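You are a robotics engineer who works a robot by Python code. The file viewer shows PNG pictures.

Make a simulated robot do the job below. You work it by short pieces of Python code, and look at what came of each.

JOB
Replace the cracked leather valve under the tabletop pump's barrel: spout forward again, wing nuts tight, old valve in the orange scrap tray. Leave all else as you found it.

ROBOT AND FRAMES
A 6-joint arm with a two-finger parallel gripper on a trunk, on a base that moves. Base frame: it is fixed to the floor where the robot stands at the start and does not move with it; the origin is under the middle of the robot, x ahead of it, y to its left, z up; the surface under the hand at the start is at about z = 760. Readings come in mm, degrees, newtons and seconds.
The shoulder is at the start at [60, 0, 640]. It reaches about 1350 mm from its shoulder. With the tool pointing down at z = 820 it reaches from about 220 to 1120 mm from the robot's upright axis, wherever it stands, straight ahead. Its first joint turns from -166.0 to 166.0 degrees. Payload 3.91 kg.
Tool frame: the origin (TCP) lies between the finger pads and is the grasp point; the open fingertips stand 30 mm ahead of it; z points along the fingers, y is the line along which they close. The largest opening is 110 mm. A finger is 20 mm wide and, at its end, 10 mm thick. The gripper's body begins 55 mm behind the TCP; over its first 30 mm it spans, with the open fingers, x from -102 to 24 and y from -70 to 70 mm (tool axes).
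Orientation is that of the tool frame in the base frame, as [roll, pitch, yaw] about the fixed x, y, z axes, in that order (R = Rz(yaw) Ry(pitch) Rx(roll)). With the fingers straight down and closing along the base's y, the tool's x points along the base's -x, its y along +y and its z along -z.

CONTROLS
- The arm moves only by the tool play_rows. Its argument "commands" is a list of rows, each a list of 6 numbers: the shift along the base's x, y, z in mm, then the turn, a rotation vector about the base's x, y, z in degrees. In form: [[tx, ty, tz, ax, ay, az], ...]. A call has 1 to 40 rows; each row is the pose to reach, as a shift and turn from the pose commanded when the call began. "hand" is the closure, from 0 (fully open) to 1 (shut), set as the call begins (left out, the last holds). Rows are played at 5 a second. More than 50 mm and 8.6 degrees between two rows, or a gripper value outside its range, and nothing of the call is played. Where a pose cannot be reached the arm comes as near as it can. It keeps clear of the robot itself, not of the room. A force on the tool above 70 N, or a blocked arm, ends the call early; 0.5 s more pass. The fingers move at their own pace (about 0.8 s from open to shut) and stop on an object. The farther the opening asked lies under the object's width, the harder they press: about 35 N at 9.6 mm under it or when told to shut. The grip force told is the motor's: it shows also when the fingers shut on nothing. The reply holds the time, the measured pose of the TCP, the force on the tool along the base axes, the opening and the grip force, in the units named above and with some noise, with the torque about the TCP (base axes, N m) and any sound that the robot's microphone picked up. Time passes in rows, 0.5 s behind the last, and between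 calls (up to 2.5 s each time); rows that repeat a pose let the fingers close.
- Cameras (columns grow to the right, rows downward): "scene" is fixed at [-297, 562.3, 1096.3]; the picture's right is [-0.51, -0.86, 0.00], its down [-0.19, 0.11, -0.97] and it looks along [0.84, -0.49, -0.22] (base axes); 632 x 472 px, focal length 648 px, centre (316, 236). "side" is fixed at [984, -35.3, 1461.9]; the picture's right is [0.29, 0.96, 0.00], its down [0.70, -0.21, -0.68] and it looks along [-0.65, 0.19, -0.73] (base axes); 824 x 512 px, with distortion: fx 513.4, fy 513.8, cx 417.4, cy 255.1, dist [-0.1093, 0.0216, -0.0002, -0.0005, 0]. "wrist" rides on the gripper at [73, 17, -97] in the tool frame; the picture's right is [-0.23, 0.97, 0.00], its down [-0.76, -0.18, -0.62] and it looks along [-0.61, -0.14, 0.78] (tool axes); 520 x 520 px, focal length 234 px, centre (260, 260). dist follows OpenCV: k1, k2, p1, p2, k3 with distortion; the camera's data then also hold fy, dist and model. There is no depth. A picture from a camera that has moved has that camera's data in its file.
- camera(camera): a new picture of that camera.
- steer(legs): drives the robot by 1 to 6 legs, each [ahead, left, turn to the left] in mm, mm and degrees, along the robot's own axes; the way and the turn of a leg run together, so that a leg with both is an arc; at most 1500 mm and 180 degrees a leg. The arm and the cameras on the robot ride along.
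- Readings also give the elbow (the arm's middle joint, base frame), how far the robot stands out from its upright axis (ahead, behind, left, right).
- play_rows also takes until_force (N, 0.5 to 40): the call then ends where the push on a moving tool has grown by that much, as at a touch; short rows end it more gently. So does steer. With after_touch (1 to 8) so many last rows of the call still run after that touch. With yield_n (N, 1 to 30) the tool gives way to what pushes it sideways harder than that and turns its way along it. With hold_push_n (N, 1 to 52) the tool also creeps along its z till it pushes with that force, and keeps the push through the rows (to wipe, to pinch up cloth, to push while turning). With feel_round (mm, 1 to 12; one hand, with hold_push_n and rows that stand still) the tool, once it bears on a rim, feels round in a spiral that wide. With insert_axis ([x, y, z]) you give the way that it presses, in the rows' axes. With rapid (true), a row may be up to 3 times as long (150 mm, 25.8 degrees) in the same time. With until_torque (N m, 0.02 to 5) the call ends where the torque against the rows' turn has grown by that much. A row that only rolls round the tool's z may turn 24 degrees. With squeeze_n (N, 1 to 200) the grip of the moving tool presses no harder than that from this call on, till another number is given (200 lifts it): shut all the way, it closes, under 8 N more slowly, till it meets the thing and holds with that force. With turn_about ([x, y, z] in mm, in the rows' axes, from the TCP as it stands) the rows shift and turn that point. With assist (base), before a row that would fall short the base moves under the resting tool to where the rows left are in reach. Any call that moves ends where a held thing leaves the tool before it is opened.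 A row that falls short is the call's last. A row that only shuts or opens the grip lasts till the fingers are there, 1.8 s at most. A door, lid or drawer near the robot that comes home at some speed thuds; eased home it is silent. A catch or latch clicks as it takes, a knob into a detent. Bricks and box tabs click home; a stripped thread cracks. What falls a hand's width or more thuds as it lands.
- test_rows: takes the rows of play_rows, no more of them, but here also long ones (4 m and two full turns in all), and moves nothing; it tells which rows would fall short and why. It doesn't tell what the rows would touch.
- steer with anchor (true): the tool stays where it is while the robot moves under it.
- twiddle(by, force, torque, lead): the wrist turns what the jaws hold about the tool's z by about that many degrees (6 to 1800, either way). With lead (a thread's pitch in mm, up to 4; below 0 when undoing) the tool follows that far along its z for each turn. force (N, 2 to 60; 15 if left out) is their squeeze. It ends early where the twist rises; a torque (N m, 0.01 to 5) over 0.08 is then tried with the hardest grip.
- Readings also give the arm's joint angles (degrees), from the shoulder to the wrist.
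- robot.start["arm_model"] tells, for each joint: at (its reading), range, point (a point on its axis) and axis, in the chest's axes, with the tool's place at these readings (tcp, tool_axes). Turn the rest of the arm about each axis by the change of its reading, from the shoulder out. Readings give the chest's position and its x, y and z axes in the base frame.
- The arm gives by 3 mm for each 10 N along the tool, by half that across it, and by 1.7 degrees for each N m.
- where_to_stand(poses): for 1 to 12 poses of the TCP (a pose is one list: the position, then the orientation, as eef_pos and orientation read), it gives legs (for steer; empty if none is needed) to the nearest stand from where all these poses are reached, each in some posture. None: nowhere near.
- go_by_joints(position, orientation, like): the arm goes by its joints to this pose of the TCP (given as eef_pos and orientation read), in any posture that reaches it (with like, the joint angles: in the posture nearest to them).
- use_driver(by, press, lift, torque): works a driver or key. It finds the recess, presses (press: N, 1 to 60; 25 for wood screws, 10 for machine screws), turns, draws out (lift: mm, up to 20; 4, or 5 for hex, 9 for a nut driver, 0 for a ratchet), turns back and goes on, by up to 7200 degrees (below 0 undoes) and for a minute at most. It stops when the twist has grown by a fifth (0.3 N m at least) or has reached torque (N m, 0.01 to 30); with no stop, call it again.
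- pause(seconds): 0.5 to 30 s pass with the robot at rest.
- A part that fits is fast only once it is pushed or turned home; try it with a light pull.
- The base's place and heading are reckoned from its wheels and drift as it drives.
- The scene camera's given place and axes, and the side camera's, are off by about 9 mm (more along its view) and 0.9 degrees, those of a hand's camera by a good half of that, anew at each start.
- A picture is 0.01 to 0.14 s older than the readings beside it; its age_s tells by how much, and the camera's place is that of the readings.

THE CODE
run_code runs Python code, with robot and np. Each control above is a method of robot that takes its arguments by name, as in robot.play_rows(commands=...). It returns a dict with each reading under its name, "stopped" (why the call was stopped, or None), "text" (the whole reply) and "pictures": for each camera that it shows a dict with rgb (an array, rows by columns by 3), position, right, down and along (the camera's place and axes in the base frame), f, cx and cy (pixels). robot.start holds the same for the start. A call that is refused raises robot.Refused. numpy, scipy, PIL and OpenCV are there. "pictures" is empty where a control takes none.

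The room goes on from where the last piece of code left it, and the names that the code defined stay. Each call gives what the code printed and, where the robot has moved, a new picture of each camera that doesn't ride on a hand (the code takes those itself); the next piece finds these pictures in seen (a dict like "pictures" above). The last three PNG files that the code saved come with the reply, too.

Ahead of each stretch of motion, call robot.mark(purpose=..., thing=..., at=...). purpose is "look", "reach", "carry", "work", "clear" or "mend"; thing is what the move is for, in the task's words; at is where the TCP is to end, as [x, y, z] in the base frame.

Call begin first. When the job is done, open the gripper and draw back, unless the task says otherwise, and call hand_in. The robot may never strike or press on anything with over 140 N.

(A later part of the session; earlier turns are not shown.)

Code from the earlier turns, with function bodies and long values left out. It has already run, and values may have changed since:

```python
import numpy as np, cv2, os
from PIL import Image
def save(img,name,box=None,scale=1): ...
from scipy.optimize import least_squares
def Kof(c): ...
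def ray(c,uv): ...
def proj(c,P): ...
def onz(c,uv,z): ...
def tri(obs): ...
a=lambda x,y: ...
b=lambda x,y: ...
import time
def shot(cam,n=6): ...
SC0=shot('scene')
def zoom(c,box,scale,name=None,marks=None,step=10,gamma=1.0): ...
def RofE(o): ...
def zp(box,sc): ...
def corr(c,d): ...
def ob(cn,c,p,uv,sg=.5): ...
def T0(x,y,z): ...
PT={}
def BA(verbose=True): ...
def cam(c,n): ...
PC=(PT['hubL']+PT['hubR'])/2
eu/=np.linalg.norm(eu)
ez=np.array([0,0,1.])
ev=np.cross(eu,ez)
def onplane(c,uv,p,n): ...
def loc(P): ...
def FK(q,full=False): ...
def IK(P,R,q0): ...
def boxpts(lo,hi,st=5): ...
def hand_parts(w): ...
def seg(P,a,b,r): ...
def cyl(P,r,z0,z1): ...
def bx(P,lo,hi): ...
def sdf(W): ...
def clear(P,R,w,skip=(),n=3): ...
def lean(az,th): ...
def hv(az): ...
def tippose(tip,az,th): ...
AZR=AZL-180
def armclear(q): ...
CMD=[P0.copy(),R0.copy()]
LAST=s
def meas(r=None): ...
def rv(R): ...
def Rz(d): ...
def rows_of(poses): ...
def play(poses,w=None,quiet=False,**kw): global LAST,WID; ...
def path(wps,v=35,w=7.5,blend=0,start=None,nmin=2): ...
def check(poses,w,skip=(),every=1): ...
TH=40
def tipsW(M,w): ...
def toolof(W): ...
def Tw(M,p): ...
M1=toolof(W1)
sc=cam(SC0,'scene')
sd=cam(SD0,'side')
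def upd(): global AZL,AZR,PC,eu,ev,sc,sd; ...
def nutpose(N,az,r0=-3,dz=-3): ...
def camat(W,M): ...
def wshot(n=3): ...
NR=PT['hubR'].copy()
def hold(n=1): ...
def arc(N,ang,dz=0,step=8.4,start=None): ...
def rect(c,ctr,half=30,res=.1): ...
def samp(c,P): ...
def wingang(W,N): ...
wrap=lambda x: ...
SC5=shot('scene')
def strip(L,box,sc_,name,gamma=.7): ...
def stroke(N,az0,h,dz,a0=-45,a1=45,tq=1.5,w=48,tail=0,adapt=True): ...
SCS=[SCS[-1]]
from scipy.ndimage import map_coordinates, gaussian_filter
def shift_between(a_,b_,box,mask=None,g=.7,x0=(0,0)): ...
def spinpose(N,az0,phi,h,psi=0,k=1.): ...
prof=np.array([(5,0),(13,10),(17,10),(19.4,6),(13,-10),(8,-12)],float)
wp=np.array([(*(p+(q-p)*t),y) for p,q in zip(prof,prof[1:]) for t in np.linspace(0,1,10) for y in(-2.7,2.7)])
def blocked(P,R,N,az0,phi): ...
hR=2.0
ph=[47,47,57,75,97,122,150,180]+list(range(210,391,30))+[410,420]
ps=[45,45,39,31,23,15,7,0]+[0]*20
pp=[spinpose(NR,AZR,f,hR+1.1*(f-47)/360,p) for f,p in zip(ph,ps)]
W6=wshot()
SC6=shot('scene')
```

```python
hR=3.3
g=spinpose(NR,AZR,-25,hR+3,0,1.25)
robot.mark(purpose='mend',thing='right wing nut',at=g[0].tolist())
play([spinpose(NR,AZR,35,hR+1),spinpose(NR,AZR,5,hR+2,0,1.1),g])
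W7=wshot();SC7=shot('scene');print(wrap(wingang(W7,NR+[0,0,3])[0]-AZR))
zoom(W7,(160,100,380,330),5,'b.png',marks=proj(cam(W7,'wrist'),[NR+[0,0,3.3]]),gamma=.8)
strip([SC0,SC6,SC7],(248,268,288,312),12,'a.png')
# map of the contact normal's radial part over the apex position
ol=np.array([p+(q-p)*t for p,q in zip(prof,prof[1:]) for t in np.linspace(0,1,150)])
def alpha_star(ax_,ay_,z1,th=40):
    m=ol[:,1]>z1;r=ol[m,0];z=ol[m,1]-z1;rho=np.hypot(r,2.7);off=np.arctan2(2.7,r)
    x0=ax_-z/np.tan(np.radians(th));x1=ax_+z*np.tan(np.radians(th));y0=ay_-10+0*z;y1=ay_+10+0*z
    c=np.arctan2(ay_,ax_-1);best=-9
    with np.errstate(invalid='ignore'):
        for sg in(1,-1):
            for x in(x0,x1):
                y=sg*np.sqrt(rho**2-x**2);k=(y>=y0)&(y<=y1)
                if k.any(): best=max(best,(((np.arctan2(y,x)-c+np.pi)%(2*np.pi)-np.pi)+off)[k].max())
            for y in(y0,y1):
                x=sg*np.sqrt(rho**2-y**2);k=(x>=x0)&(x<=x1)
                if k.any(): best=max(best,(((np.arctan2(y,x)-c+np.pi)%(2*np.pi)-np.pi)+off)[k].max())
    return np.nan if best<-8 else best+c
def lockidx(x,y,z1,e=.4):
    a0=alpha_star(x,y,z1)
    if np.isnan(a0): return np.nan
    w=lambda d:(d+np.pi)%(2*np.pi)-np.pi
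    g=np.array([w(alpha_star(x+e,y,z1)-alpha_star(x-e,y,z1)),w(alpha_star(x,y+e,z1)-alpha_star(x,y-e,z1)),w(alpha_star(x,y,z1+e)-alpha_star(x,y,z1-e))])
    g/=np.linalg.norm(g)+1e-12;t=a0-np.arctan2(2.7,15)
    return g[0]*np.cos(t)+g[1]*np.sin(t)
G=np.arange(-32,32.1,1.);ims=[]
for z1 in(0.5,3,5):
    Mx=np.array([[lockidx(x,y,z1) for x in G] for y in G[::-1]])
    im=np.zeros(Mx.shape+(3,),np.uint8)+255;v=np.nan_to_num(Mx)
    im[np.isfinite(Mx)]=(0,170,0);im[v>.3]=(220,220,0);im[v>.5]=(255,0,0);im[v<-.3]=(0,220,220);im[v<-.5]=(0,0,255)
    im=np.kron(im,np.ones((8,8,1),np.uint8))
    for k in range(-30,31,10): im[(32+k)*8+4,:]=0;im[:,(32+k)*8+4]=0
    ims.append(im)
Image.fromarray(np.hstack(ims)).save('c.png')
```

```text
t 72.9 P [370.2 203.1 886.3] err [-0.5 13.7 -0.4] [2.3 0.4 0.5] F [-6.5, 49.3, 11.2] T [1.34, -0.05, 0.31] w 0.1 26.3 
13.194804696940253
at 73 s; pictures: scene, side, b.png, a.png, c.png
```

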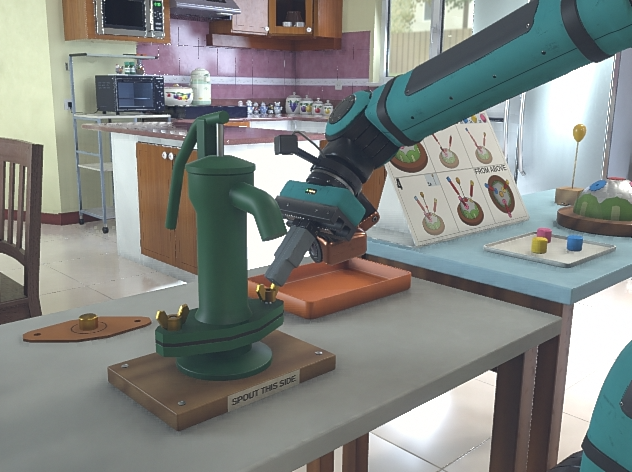

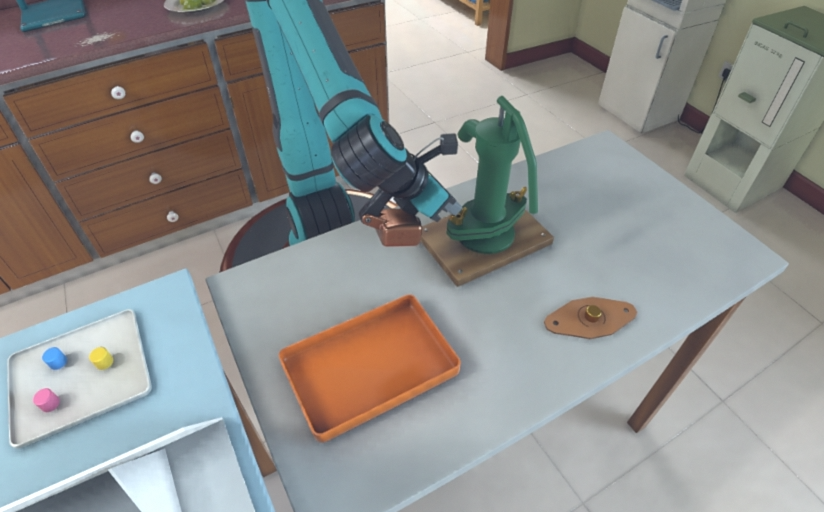

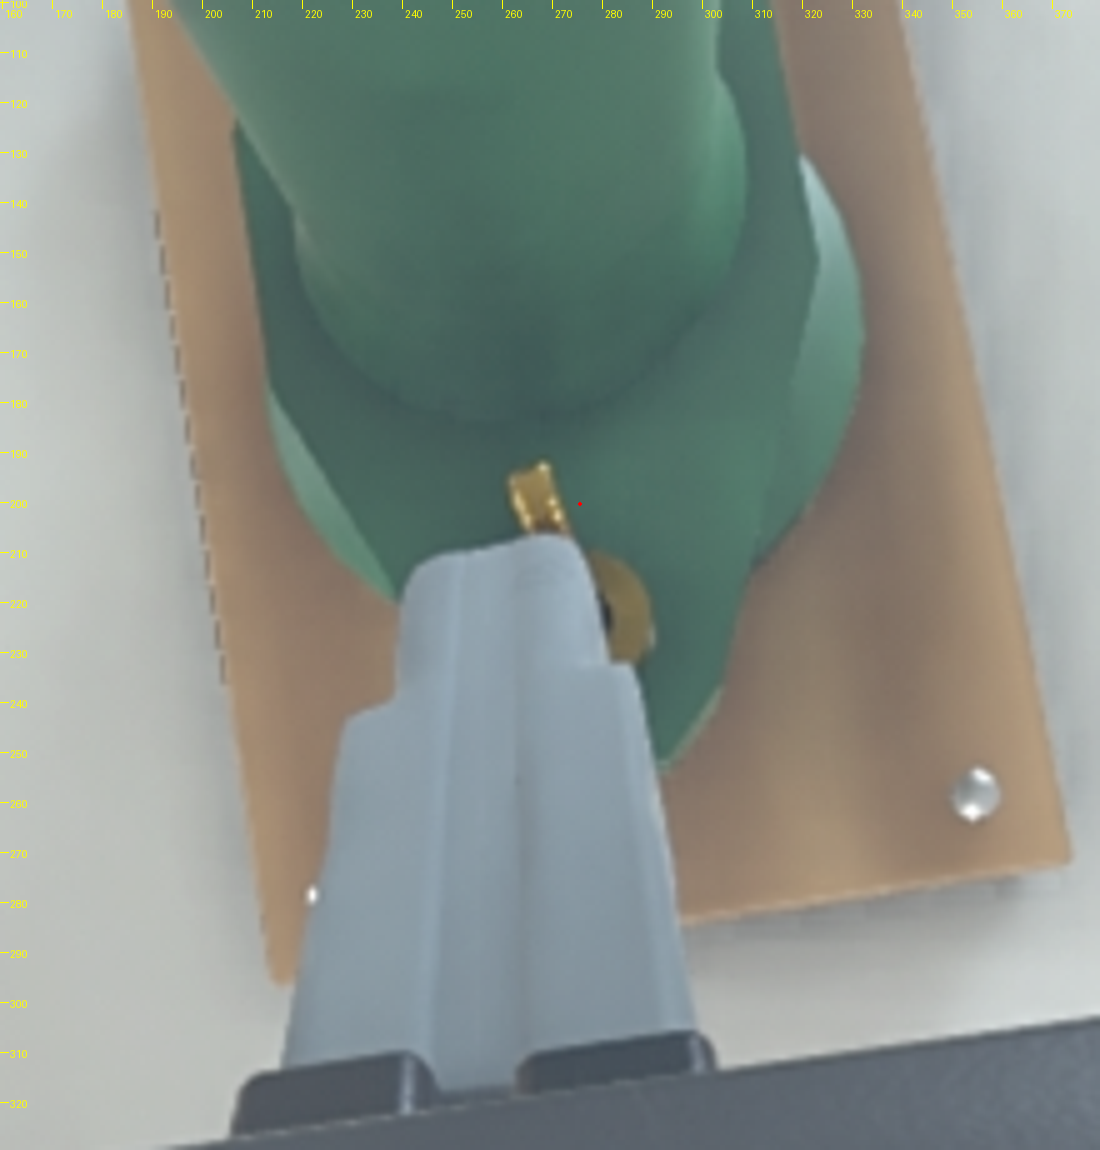

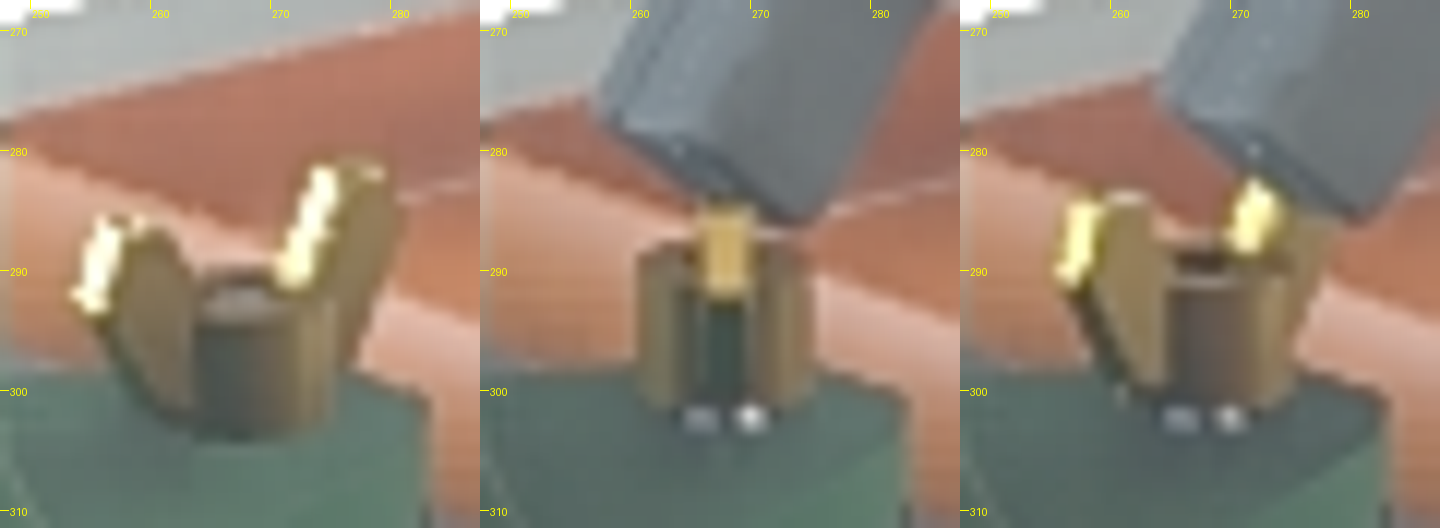

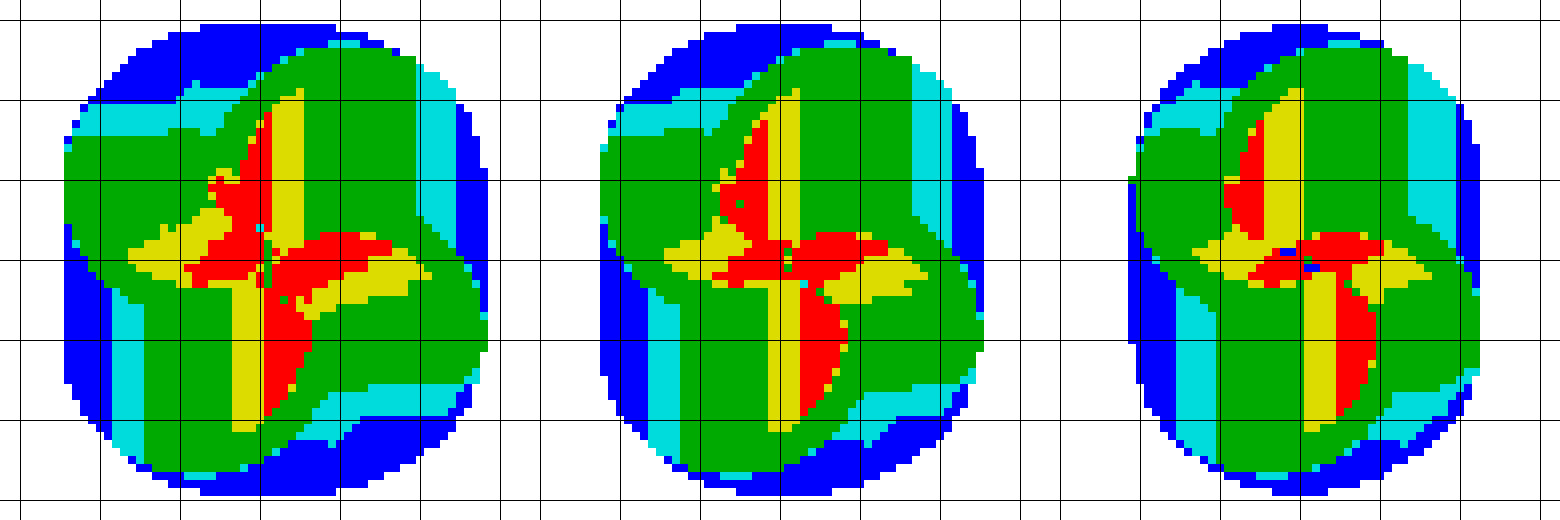

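```python
Pm,Rm=meas();Pm2,Rm2=W7['Mread']
apex=((Pm+[0,0,1.5]+Rm@[-10,0,30])+(Pm2+Rm2@[-10,0,30]))/2
print((apex-NR)@hv(AZR),(apex-NR)@hv(AZR+90),apex[2]-NR[2]-3.2)
R=CMD[1];P1=apex-R@[-10,0,30]-1*hv(AZR)+[0,0,1.5];P2=P1-2*hv(AZR)+[0,0,6]
robot.mark(purpose='mend',thing='right wing nut',at=P2.tolist())
play([((CMD[0]+P1)/2,R),(P1,R),(P1+[0,0,2],R),(P2,R)])
W8=wshot();SC8=shot('scene')
zoom(W8,(160,100,380,330),5,'b.png',marks=proj(cam(W8,'wrist'),[NR+[0,0,3.3],PT['scrBR'],PT['scrFR']]),gamma=.8)
strip([SC0,SC7,SC8],(248,268,288,312),12,'a.png')
```

```text
8.258668622403585 -7.440452064436063 4.473134960127413
t 74.2 P [369.8 207.2 893.9] err [ 0.3  0.6 -1.2] [-0.   0.1  0. ] F [0.0, 0.6, 0.0] T [-0.01, 0.01, 0.02] w 0.1 25.8
at 74 s; pictures: scene, side, b.png, a.png
```

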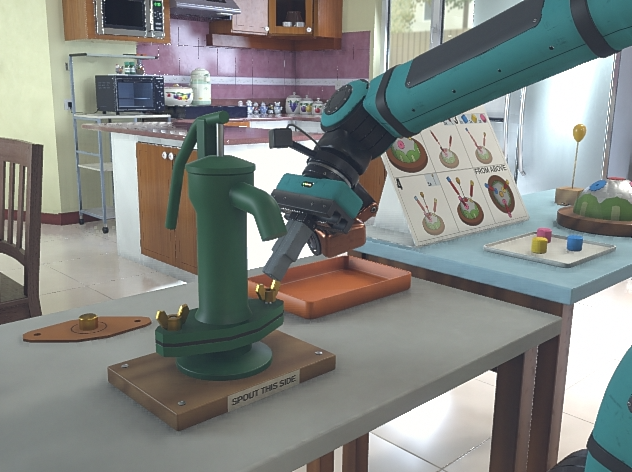

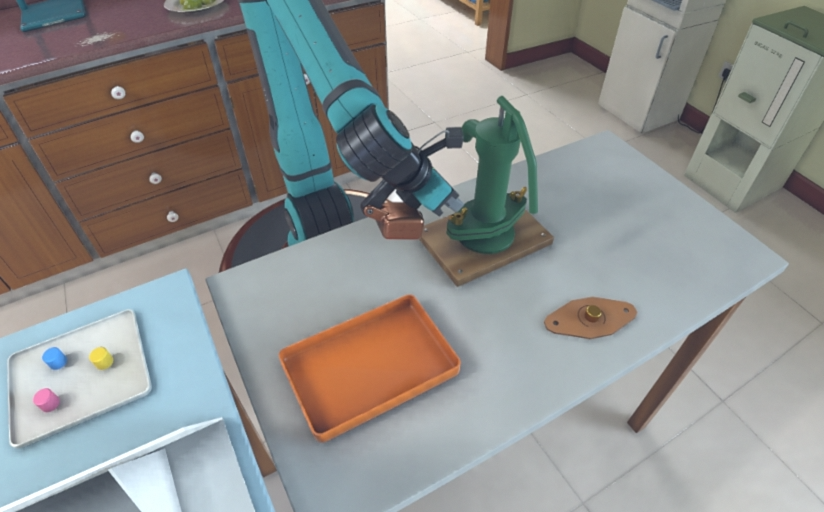

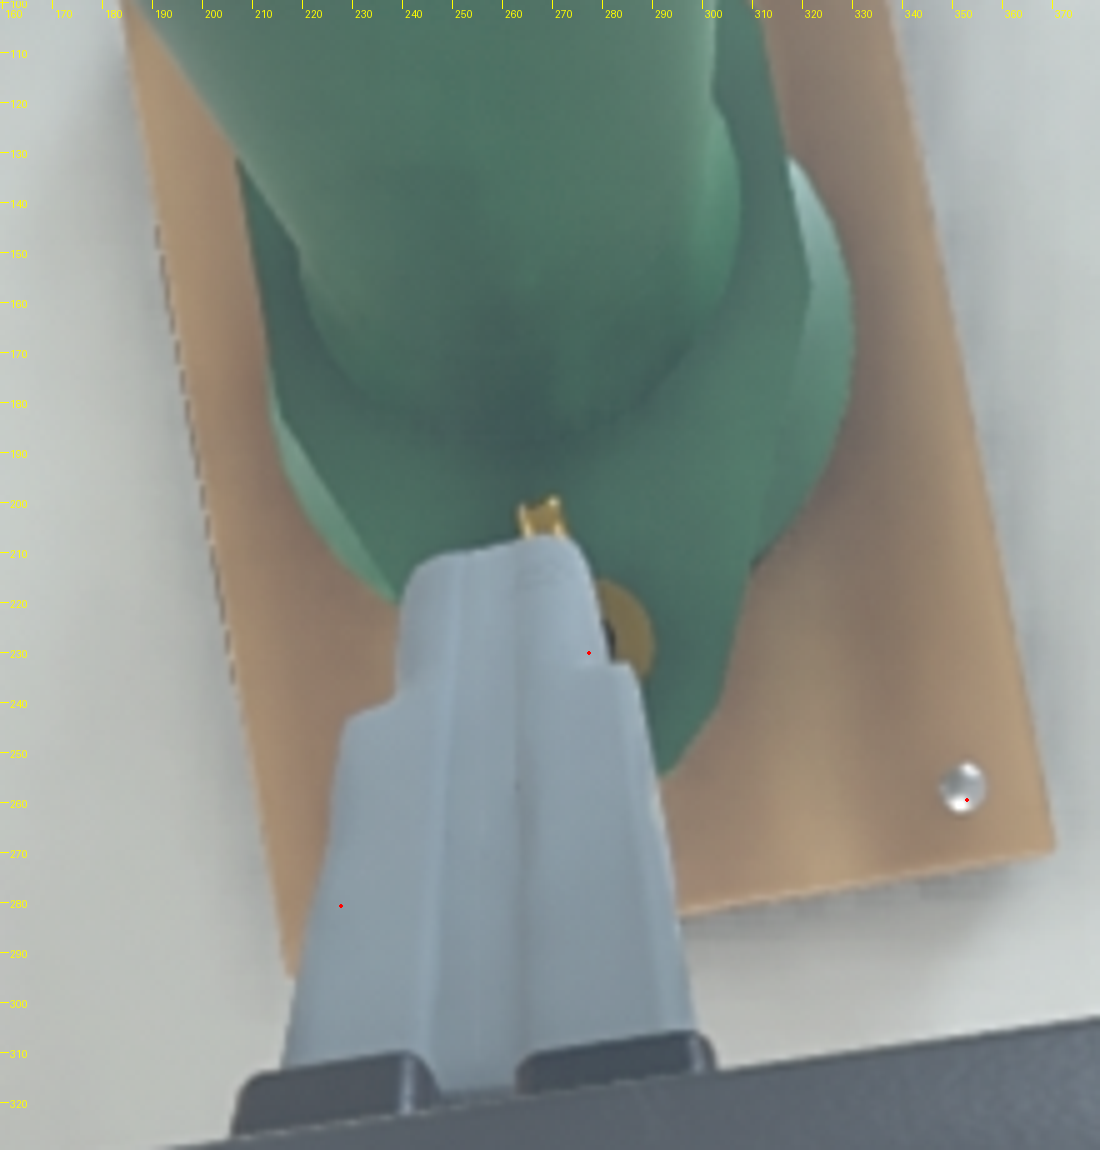

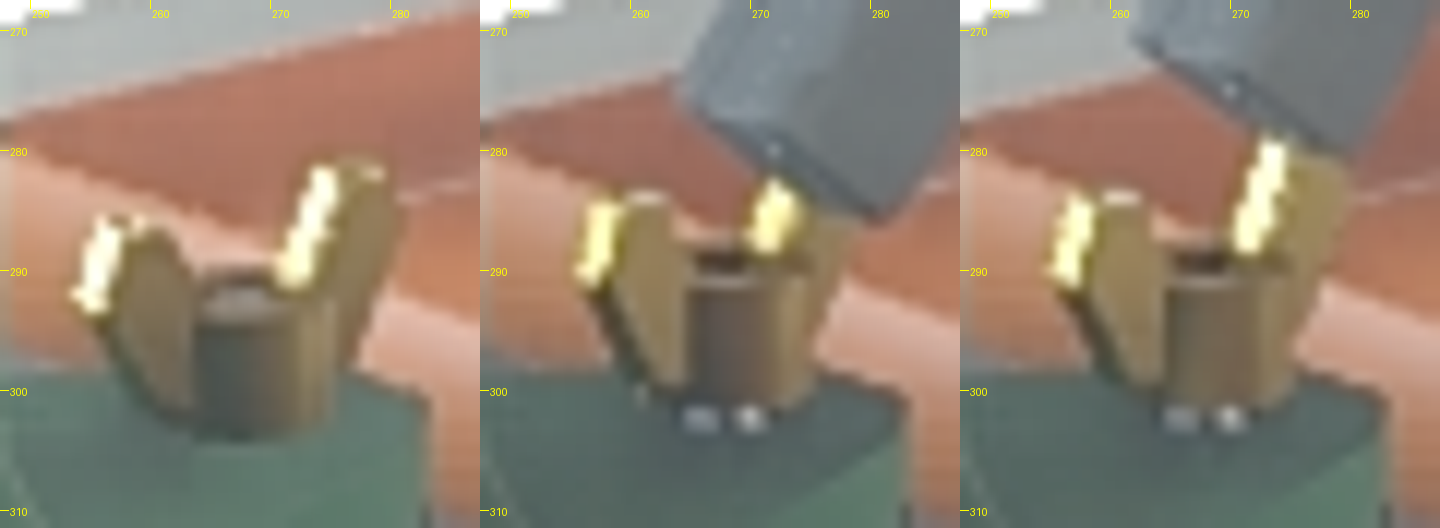

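```python
hR=908/360*1.25
robot.mark(purpose='work',thing='right wing nut',at=nutpose(NR,AZR+45,-3,-4+hR)[0].tolist())
play(hold(1)+path([nutpose(NR,AZR+6,-3,14),nutpose(NR,AZR+8,-3,-4+hR)],v=10,blend=.5),w=40)
WL=wshot();wa=wrap(wingang(WL,NR+[0,0,hR])[0]-AZR);print(wa)
zoom(WL,(160,100,380,330),5,'c.png',marks=proj(cam(WL,'wrist'),[NR+[0,0,hR],PT['scrBR'],PT['scrFR']]),gamma=.8)
SCS=[]
if abs(wa-8)<10 and np.linalg.norm(LAST['contact_force'])<3:
    r=play(hold(2)+arc(NR,39,1.7),w=0,until_torque=1.5);WL=wshot(1);turnR=945
    SCS.append(shot('scene',3))
    if r['contact_force'][2]<-1.2:
      for i in range(4):
        r=stroke(NR,AZR,turnR/360*1.25-.5,2.3)
        if r is None or r['stopped']: break
        turnR+=90
        SCS.append(shot('scene',3))
        if r['contact_force'][2]>-1.2: break
    print(turnR)
    strip(SCS,(248,268,288,312),8,'a.png')
zoom(WL,(160,130,380,330),5,'b.png',marks=proj(cam(WL,'wrist'),[NR+[0,0,turnR/360*1.25]]),gamma=.8)
```

```text
t 76.0 P [379.7 208.6 871.1] err [ 0.9 -1.  -1.5] [-0.1  0.2 -0.1] F [0.6, 0.2, 0.5] T [-0.02, -0.03, -0.01] w 40.1 0.1 
7.166077746767655
t 78.5 P [386.  215.2 871.6] err [-1.  -1.4 -2.7] [-0.3 -0.1 -0.3] F [-2.7, -1.3, -5.8] T [-0.2, 0.04, 0.01] w 16.7 34.6 
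t 86.1 h 2.78 wing rel 89.2 -86.8 w 38.5 F [-0.3 -4.2 -0.8] Tz -0.041 {}
1035
at 86 s; pictures: scene, side, c.png, a.png, b.png
```

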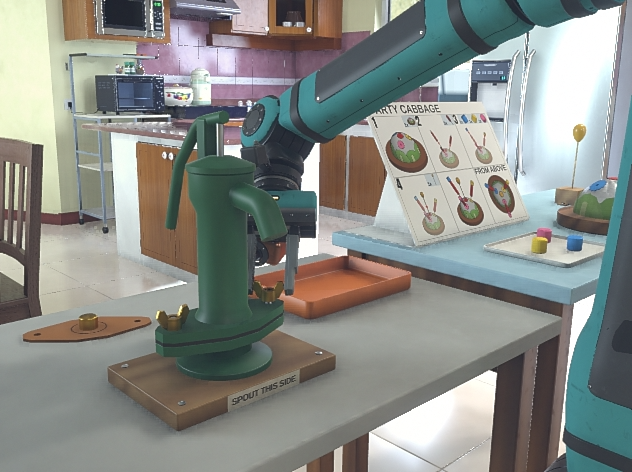

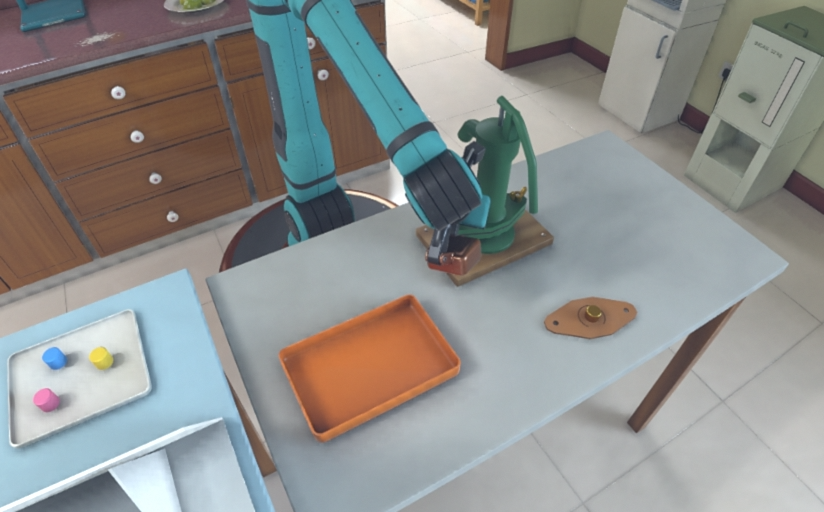

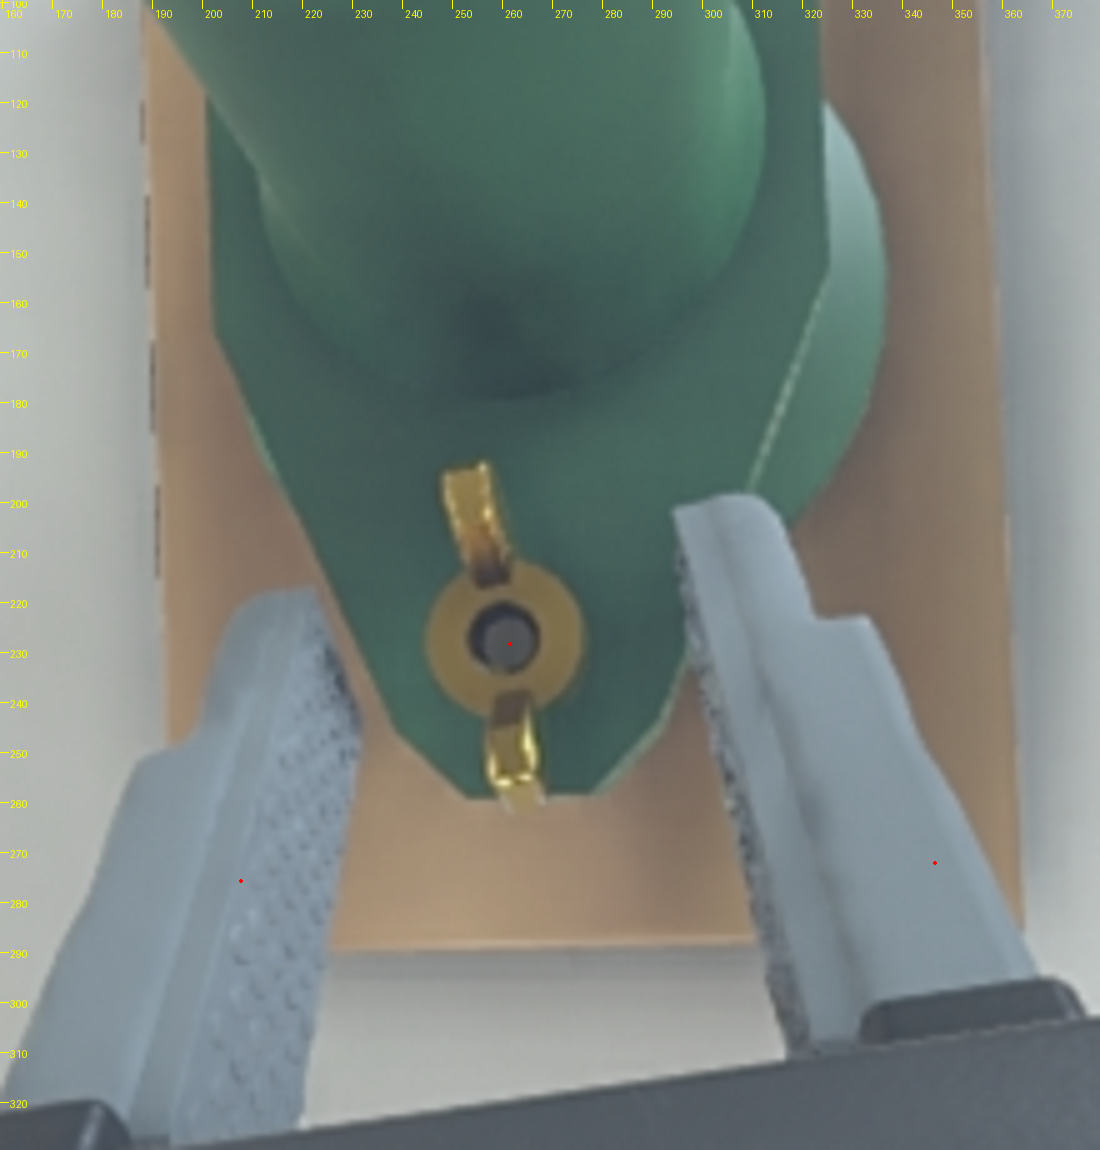

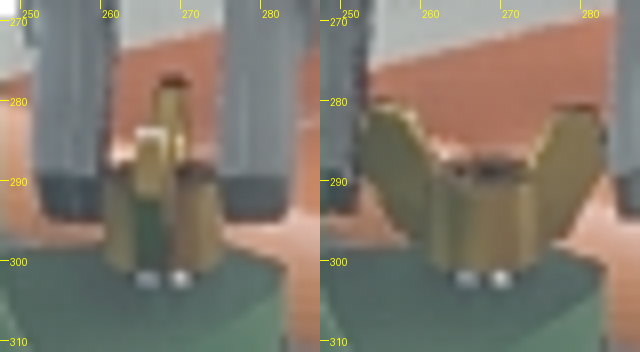

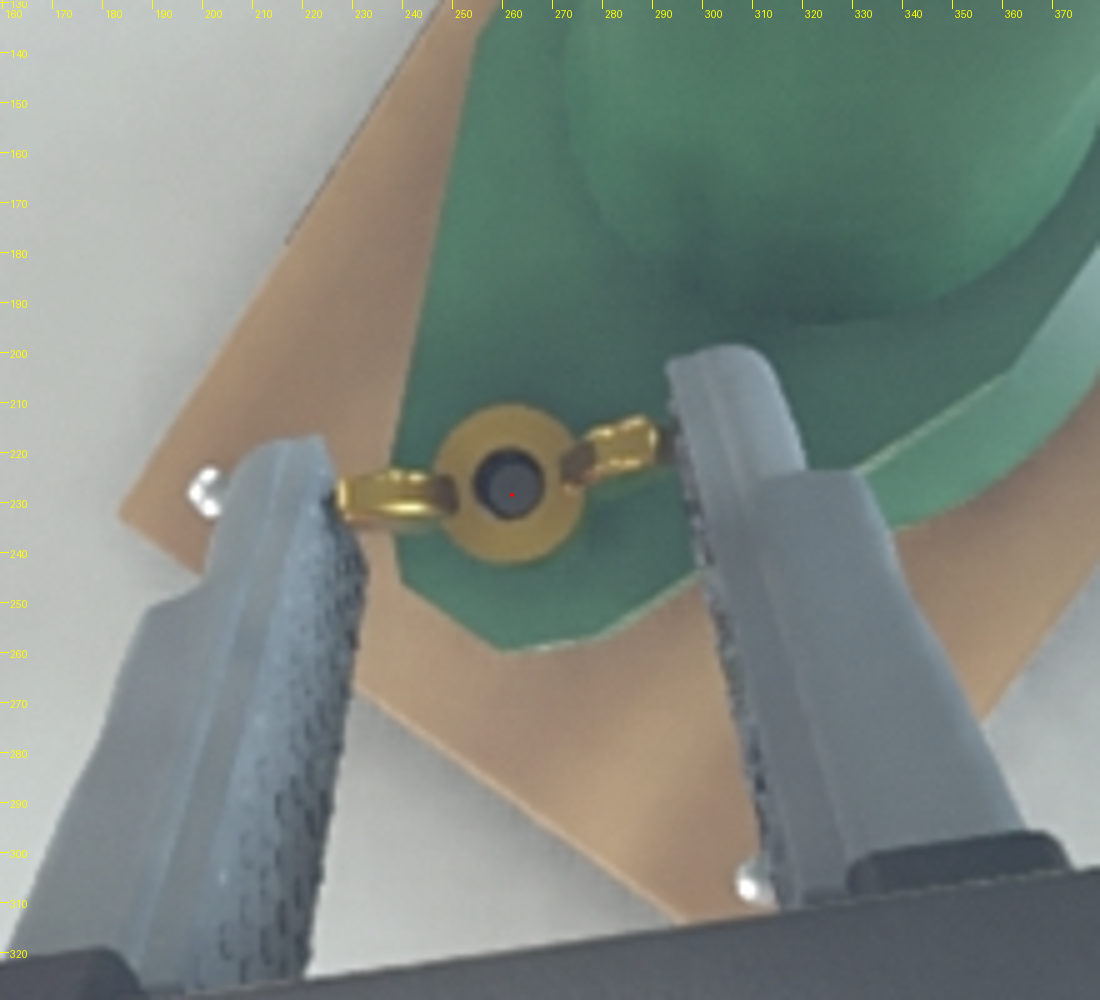

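```python
t_=time.time();SCS=[]
for i in range(6):
    r=stroke(NR,AZR,turnR/360*1.25-.8,3.0)
    if r is None or r['stopped']: break
    turnR+=90
    SCS.append(shot('scene',2))
    if r['contact_force'][2]>-1.3: break
print(turnR,time.time()-t_)
strip(SCS,(248,262,288,312),6,'a.png')
zoom(WL,(160,130,380,330),4,'b.png',marks=proj(cam(WL,'wrist'),[NR+[0,0,turnR/360*1.25]]),gamma=.8)
```

```text
t 93.2 h 2.79 wing rel -3.5 -17.9 w 16.1 F [ 3.2 -1.9 -7.6] Tz -0.029 {}
t 102.0 h 3.11 wing rel 77.7 76.6 w 37.9 F [-2.7 -2.  -6.3] Tz -0.061 {}
t 110.0 h 3.42 wing rel -9.8 -18.4 w 15.9 F [-2.9 -4.2 -6.7] Tz -0.053 {}
t 117.8 h 3.73 wing rel 77.7 77.4 w 37.8 F [-2.8 -2.7 -6.9] Tz -0.011 {}
t 125.9 h 4.04 wing rel -9.8 -18.2 w 16.0 F [-5.3 -1.6 -2.1] Tz 0.022 {}
t 133.8 h 4.36 wing rel 77.2 77.4 w 38.1 F [-3.1 -2.1  0.1] Tz -0.036 {}
1575 47.16856098175049
at 134 s; pictures: scene, side, a.png, b.png
```

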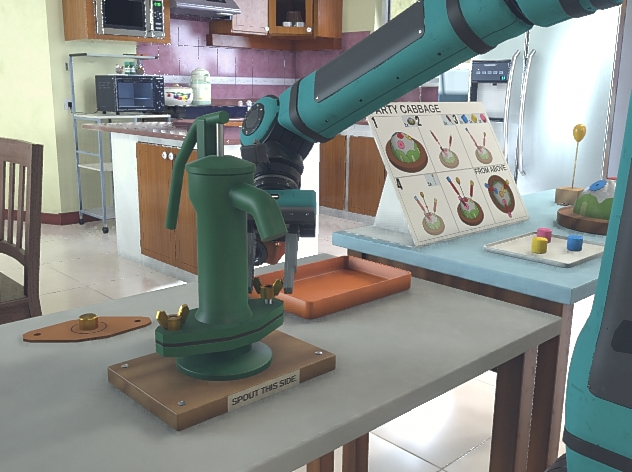

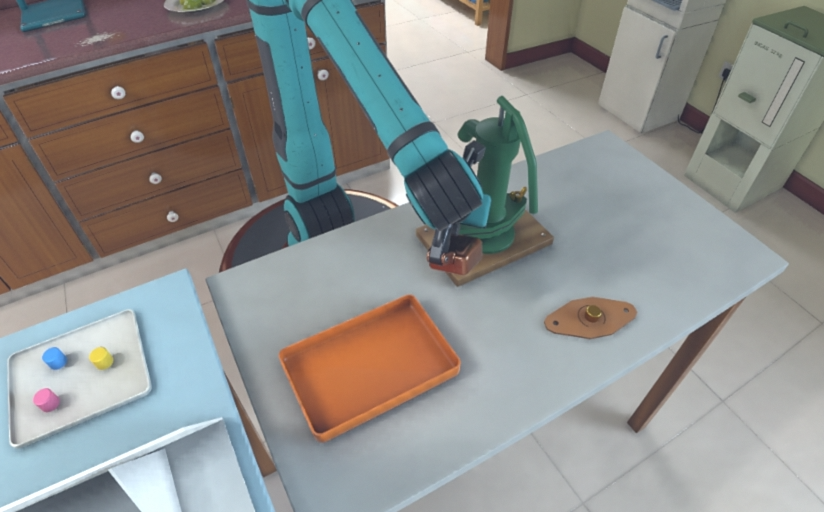

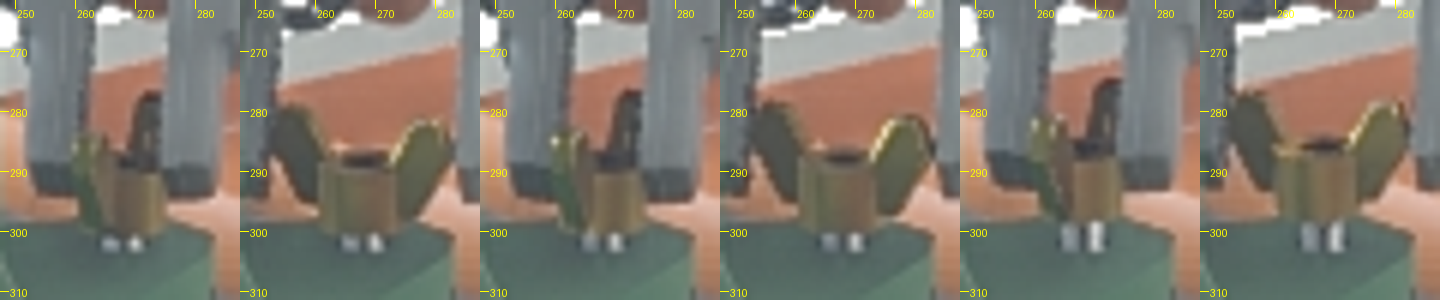

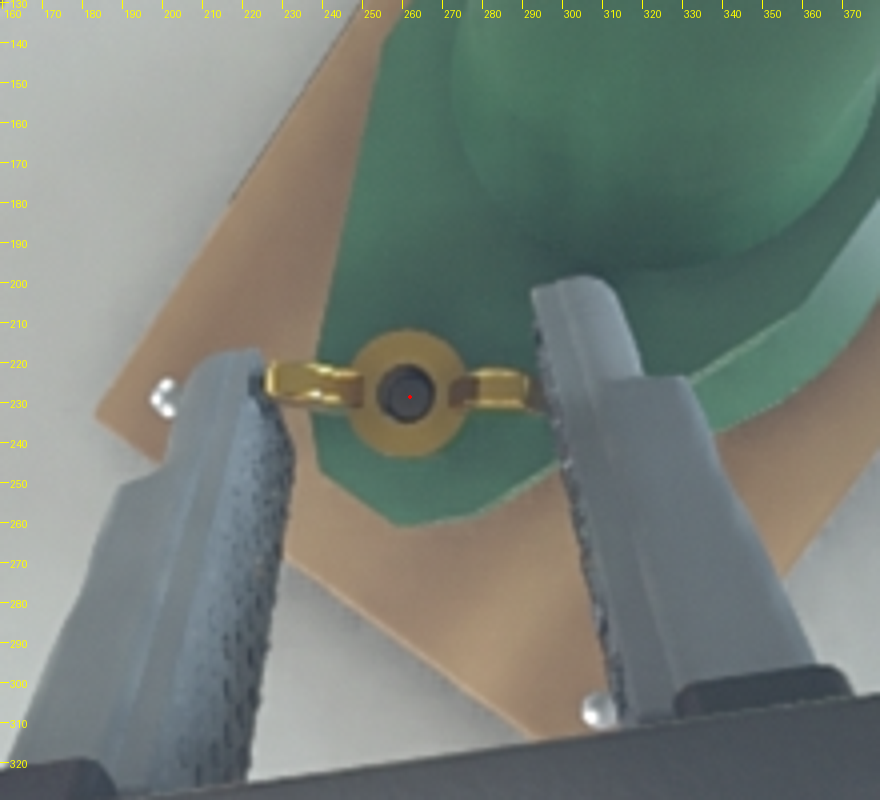

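```python
A=zp((270,80),8);B=zp((330,100),8)
tip1=Tw(M1,(0,0,30))
for uv,y in [(A(650,1102),-10),(A(650,1102),-25),(A(840,1092),-25),(A(925,1000),-25),(A(925,845),-25)]:
    P=onplane(sc,uv,Tw(M1,(0,y,0)),M1[1][:,1]);print(M1[1].T@(P-M1[0]),P[2]-tip1[2],(P-tip1)@hv(AZR))
for uv,y in [(B(205,1060),45),(B(525,1060),53),(B(545,895),53),(B(215,885),45)]:
    P=onplane(sd,uv,Tw(M1,(0,y,0)),M1[1][:,1]);print(M1[1].T@(P-M1[0]),P[2]-tip1[2],(P-tip1)@hv(AZR))
ZT=PT['tabBR'][2]
def spot(v,u,z=0): return PC+v*ev+u*eu+[0,0,z]
for v,u,ps in [(0,-140,0),(-40,-140,45),(-40,-140,20),(-40,-140,-58),(-60,-140,45),(-60,-140,-58)]:
    g=nutpose(spot(v,u,ZT+12.5),AZR+ps,-3,-4);print(v,u,ps,spot(v,u),clear(*g,48,skip=[('fingers','table')],n=4),IK(*g,np.array([-12,-20,135,42,71,73.])))
print(loc(PT['trFL']),loc(PT['trFR']),loc(PT['trBL']),loc(onz(sd,(400,205),ZT)),loc(onz(sd,(608,131),ZT)),loc(onz(sd,(787,265),ZT)))
```

```text
[-59.9 -10.  -32.7] 9.659302918178582 86.17200088317877
[-44.9 -25.  -25.8] 13.985969963043999 70.3197124124796
[-82.7 -25.  -52. ] 9.820621147973839 116.07326275516205
[-90.2 -25.  -75.4] 22.937548256986133 136.86190186975676
[-72.2 -25.  -94.7] 49.32176736899419 135.40938162302544
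[-102.2   45.  -102.7] 36.300556724715875 163.46348907093207
[-70.5  53.  -47.9] 14.574057073296444 103.96946504775848
[-41.6  53.  -74.4] 53.401506645208315 98.85711147945989
[ -72.8   45.  -129.5] 75.66075298013493 158.0910747450971
0 -140 0 [389.4 152.    0. ] [(-7.8, 'copper', 'table'), (13.1, 'copper', 'tray'), (21.3, 'fingers', 'board'), (33.2, 'body', 'tray')] (array([ -1.1, -15.6, 140.2,  41.8,  70.9,  58.5]), np.float64(3.5063554499678395e-12))
-40 -140 45 [350.5 143.1   0. ] [(-9.9, 'copper', 'tray'), (-7.8, 'copper', 'table'), (0.4, 'fingers', 'board'), (39.8, 'fingers', 'base')] (array([ -8.8,  -9.5, 135.1,  24.9,  87. ,  32.2]), np.float64(9.39391146415376e-13))
-40 -140 20 [350.5 143.1   0. ] [(-7.8, 'copper', 'table'), (6.6, 'copper', 'tray'), (10.4, 'fingers', 'board'), (47.1, 'body', 'tray')] (array([ -2.8, -14.7, 139.5,  34.4,  80. ,  46.2]), np.float64(2.529122802054044e-13))
-40 -140 -58 [350.5 143.1   0. ] [(-7.8, 'copper', 'table'), (-2.0, 'fingers', 'board'), (40.2, 'fingers', 'base'), (47.5, 'fingers', 'flange')] (array([-11.7, -38. , 152.5,  36.6,  36.2, 122.4]), np.float64(2.0273490471413798e-10))
-60 -140 45 [331.  138.6   0. ] [(-7.8, 'copper', 'table'), (-2.4, 'copper', 'tray'), (0.4, 'fingers', 'board'), (39.8, 'fingers', 'base')] (array([ -8.6, -11.5, 136.9,  24.8,  87.3,  32.1]), np.float64(1.312156891346258e-12))
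-60 -140 -58 [331.  138.6   0. ] [(-7.8, 'copper', 'table'), (-2.0, 'fingers', 'board'), (49.8, 'fingers', 'base'), (58.5, 'body', 'table')] (array([-11.5, -41.1, 153.6,  35.1,  37.9, 124.2]), np.float64(2.2824245983374988e-10))
[  69.8 -198.8  791.2] [  71.1 -431.7  791.2] [ 221.3 -199.9  791.2] [-165.  -94.  763.] [-160.7  490.4  763. ] [350.7 487.4 763. ]
at 134 s; pictures: none, as the robot has not moved
```

```python
_hp=hand_parts
R40=lean(0,40);CU=(boxpts((68,-27,8),(165,60,70))@R40)+[0,0,30]
def hand_parts(w):
    p=_hp(w);p['copper']=CU;return p
SPR=spot(-50,-148,ZT+12.5)
g=nutpose(SPR,AZR+22,-3,-4+4)
up=(CMD[0]+[0,0,16],CMD[1]);mid=(g[0]+[0,0,85],g[1])
pp=[(CMD[0]+[0,0,z],CMD[1]) for z in(1.5,4,8,14)]
pp+=path([(CMD[0]+[0,0,24],CMD[1]),mid,g],v=22,blend=.9,start=pp[-1])
ok=check(pp,38,skip=[('fingers','table')])
if ok and ok>5:
    robot.mark(purpose='carry',thing='right wing nut',at=(g[0]-[0,0,4]).tolist())
    play(pp)
    WL=wshot();S_=shot('scene')
    zoom(WL,(160,130,380,330),4,'b.png',marks=proj(cam(WL,'wrist'),[SPR+[0,0,4],PT['scrFR'],PT['bdFR'],PT['bbFR']]),gamma=.8)
    u=proj(sc,SPR)[0].astype(int);zoom(S_,(u[0]-50,u[1]-60,u[0]+70,u[1]+30),9,'a.png',marks=proj(sc,[SPR,SPR-[0,0,12.5]]),gamma=.8)
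```

```text
15 rows ok [ -1.7 -15.4 139.5  32.9  82.   44.4] [(4.8, 'copper', 'tray', 14), (11.6, 'fingers', 'barrel', 0), (12.9, 'fingers', 'flange', 0), (18.5, 'cam', 'barrel', 0)]
at 134 s; pictures: none, as the robot has not moved
```

```python
SPR=spot(-50,-145,ZT+12.5);PSR=10
g=nutpose(SPR,AZR+PSR,-3,-4+4)
mid=(g[0]+[0,0,85],g[1])
pp=[(CMD[0]+[0,0,z],CMD[1]) for z in(1.5,4,8,14)]
pp+=path([(CMD[0]+[0,0,24],CMD[1]),mid,g],v=22,blend=.9,start=pp[-1])
ok=check(pp,38,skip=[('fingers','table')])
if ok and ok>8:
    robot.mark(purpose='carry',thing='right wing nut',at=(g[0]-[0,0,4]).tolist())
    play(pp)
    WL=wshot();S_=shot('scene')
    zoom(WL,(160,130,380,330),4,'b.png',marks=proj(cam(WL,'wrist'),[SPR+[0,0,4],PT['scrFR'],PT['bdFR'],PT['bbFR']]),gamma=.8)
    u=proj(sc,SPR)[0].astype(int);zoom(S_,(u[0]-50,u[1]-60,u[0]+70,u[1]+30),9,'a.png',marks=proj(sc,[SPR,SPR-[0,0,12.5]]),gamma=.8)
    zoom(S_,(248,275,288,315),20,'c.png',gamma=.8)
```

```text
15 rows ok [  0.1 -18.5 141.8  37.2  77.8  51.9] [(11.6, 'fingers', 'barrel', 0), (12.9, 'fingers', 'flange', 0), (18.5, 'cam', 'barrel', 0), (21.5, 'copper', 'table', 14)]
t 137.2 P [349.1 121.3 797. ] err [ 0.9  0.3 -1.5] [ 0.   0.  -0.2] F [-0.3, 0.8, -0.9] T [-0.04, 0.01, 0.01] w 38.1 35.2
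at 137 s; pictures: scene, side, b.png, a.png, c.png
```

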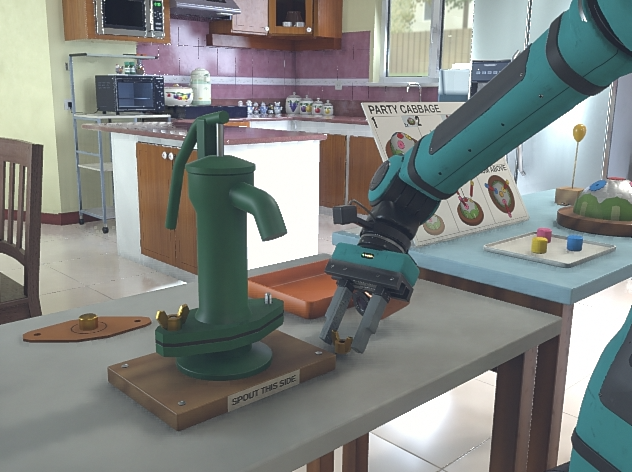

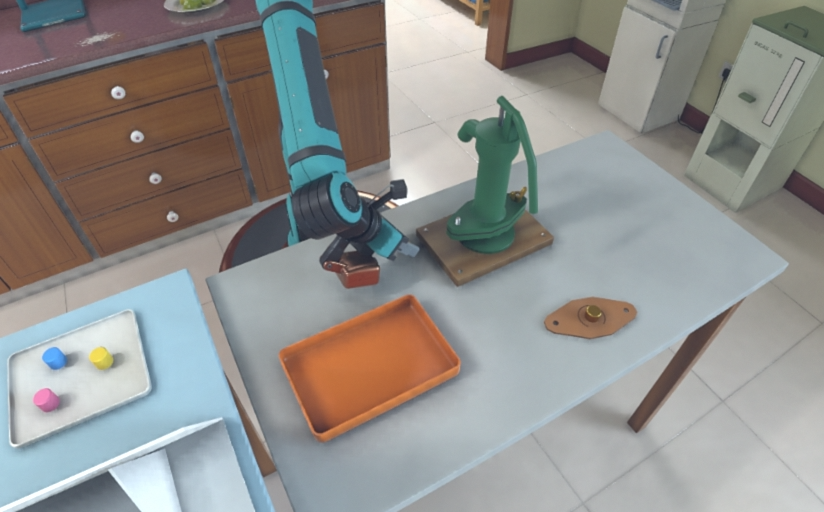

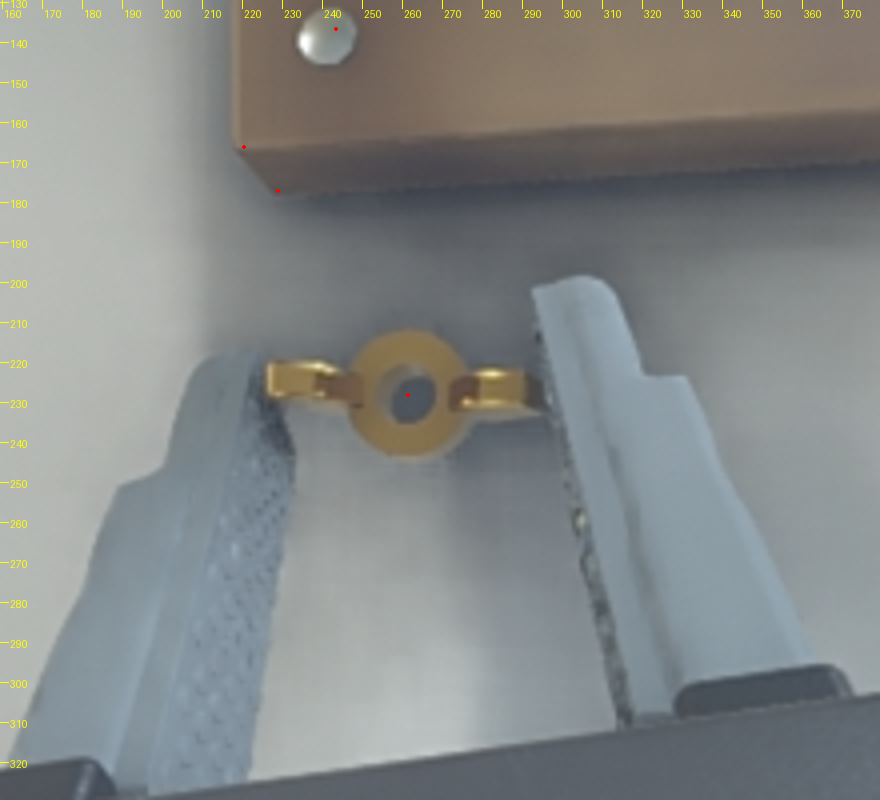

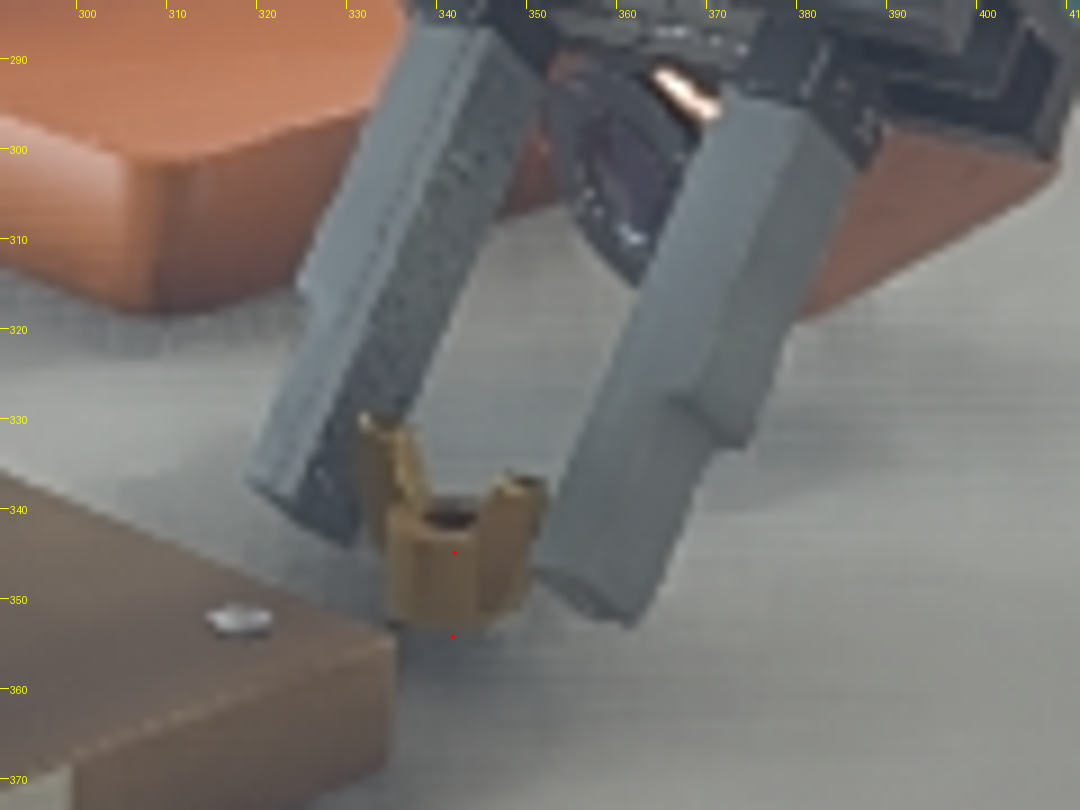

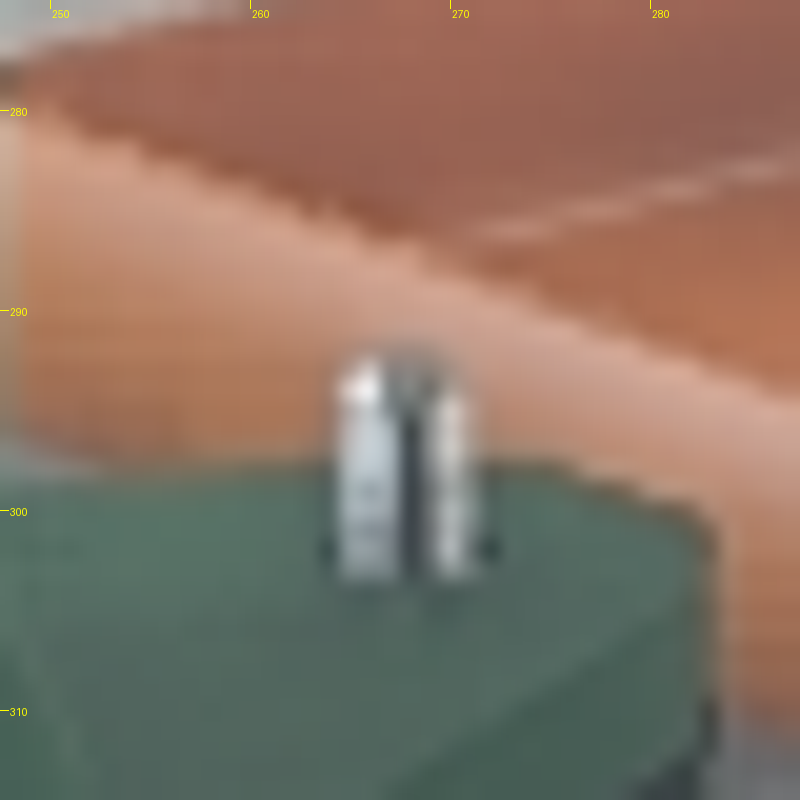

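```python
def rel(dx=0,dy=0,dz=0): return (CMD[0]+[dx,dy,dz],CMD[1].copy())
play([rel(dz=-3),rel(dz=-4.8)])
```

```text
t 137.9 P [347.8 120.6 792.4] err [-0.4 -0.4 -1.3] [ 0.  -0.1 -0.3] F [-0.3, 0.4, 0.0] T [0.03, -0.03, 0.0] w 38.1 34.7
at 138 s; pictures: scene, side
```

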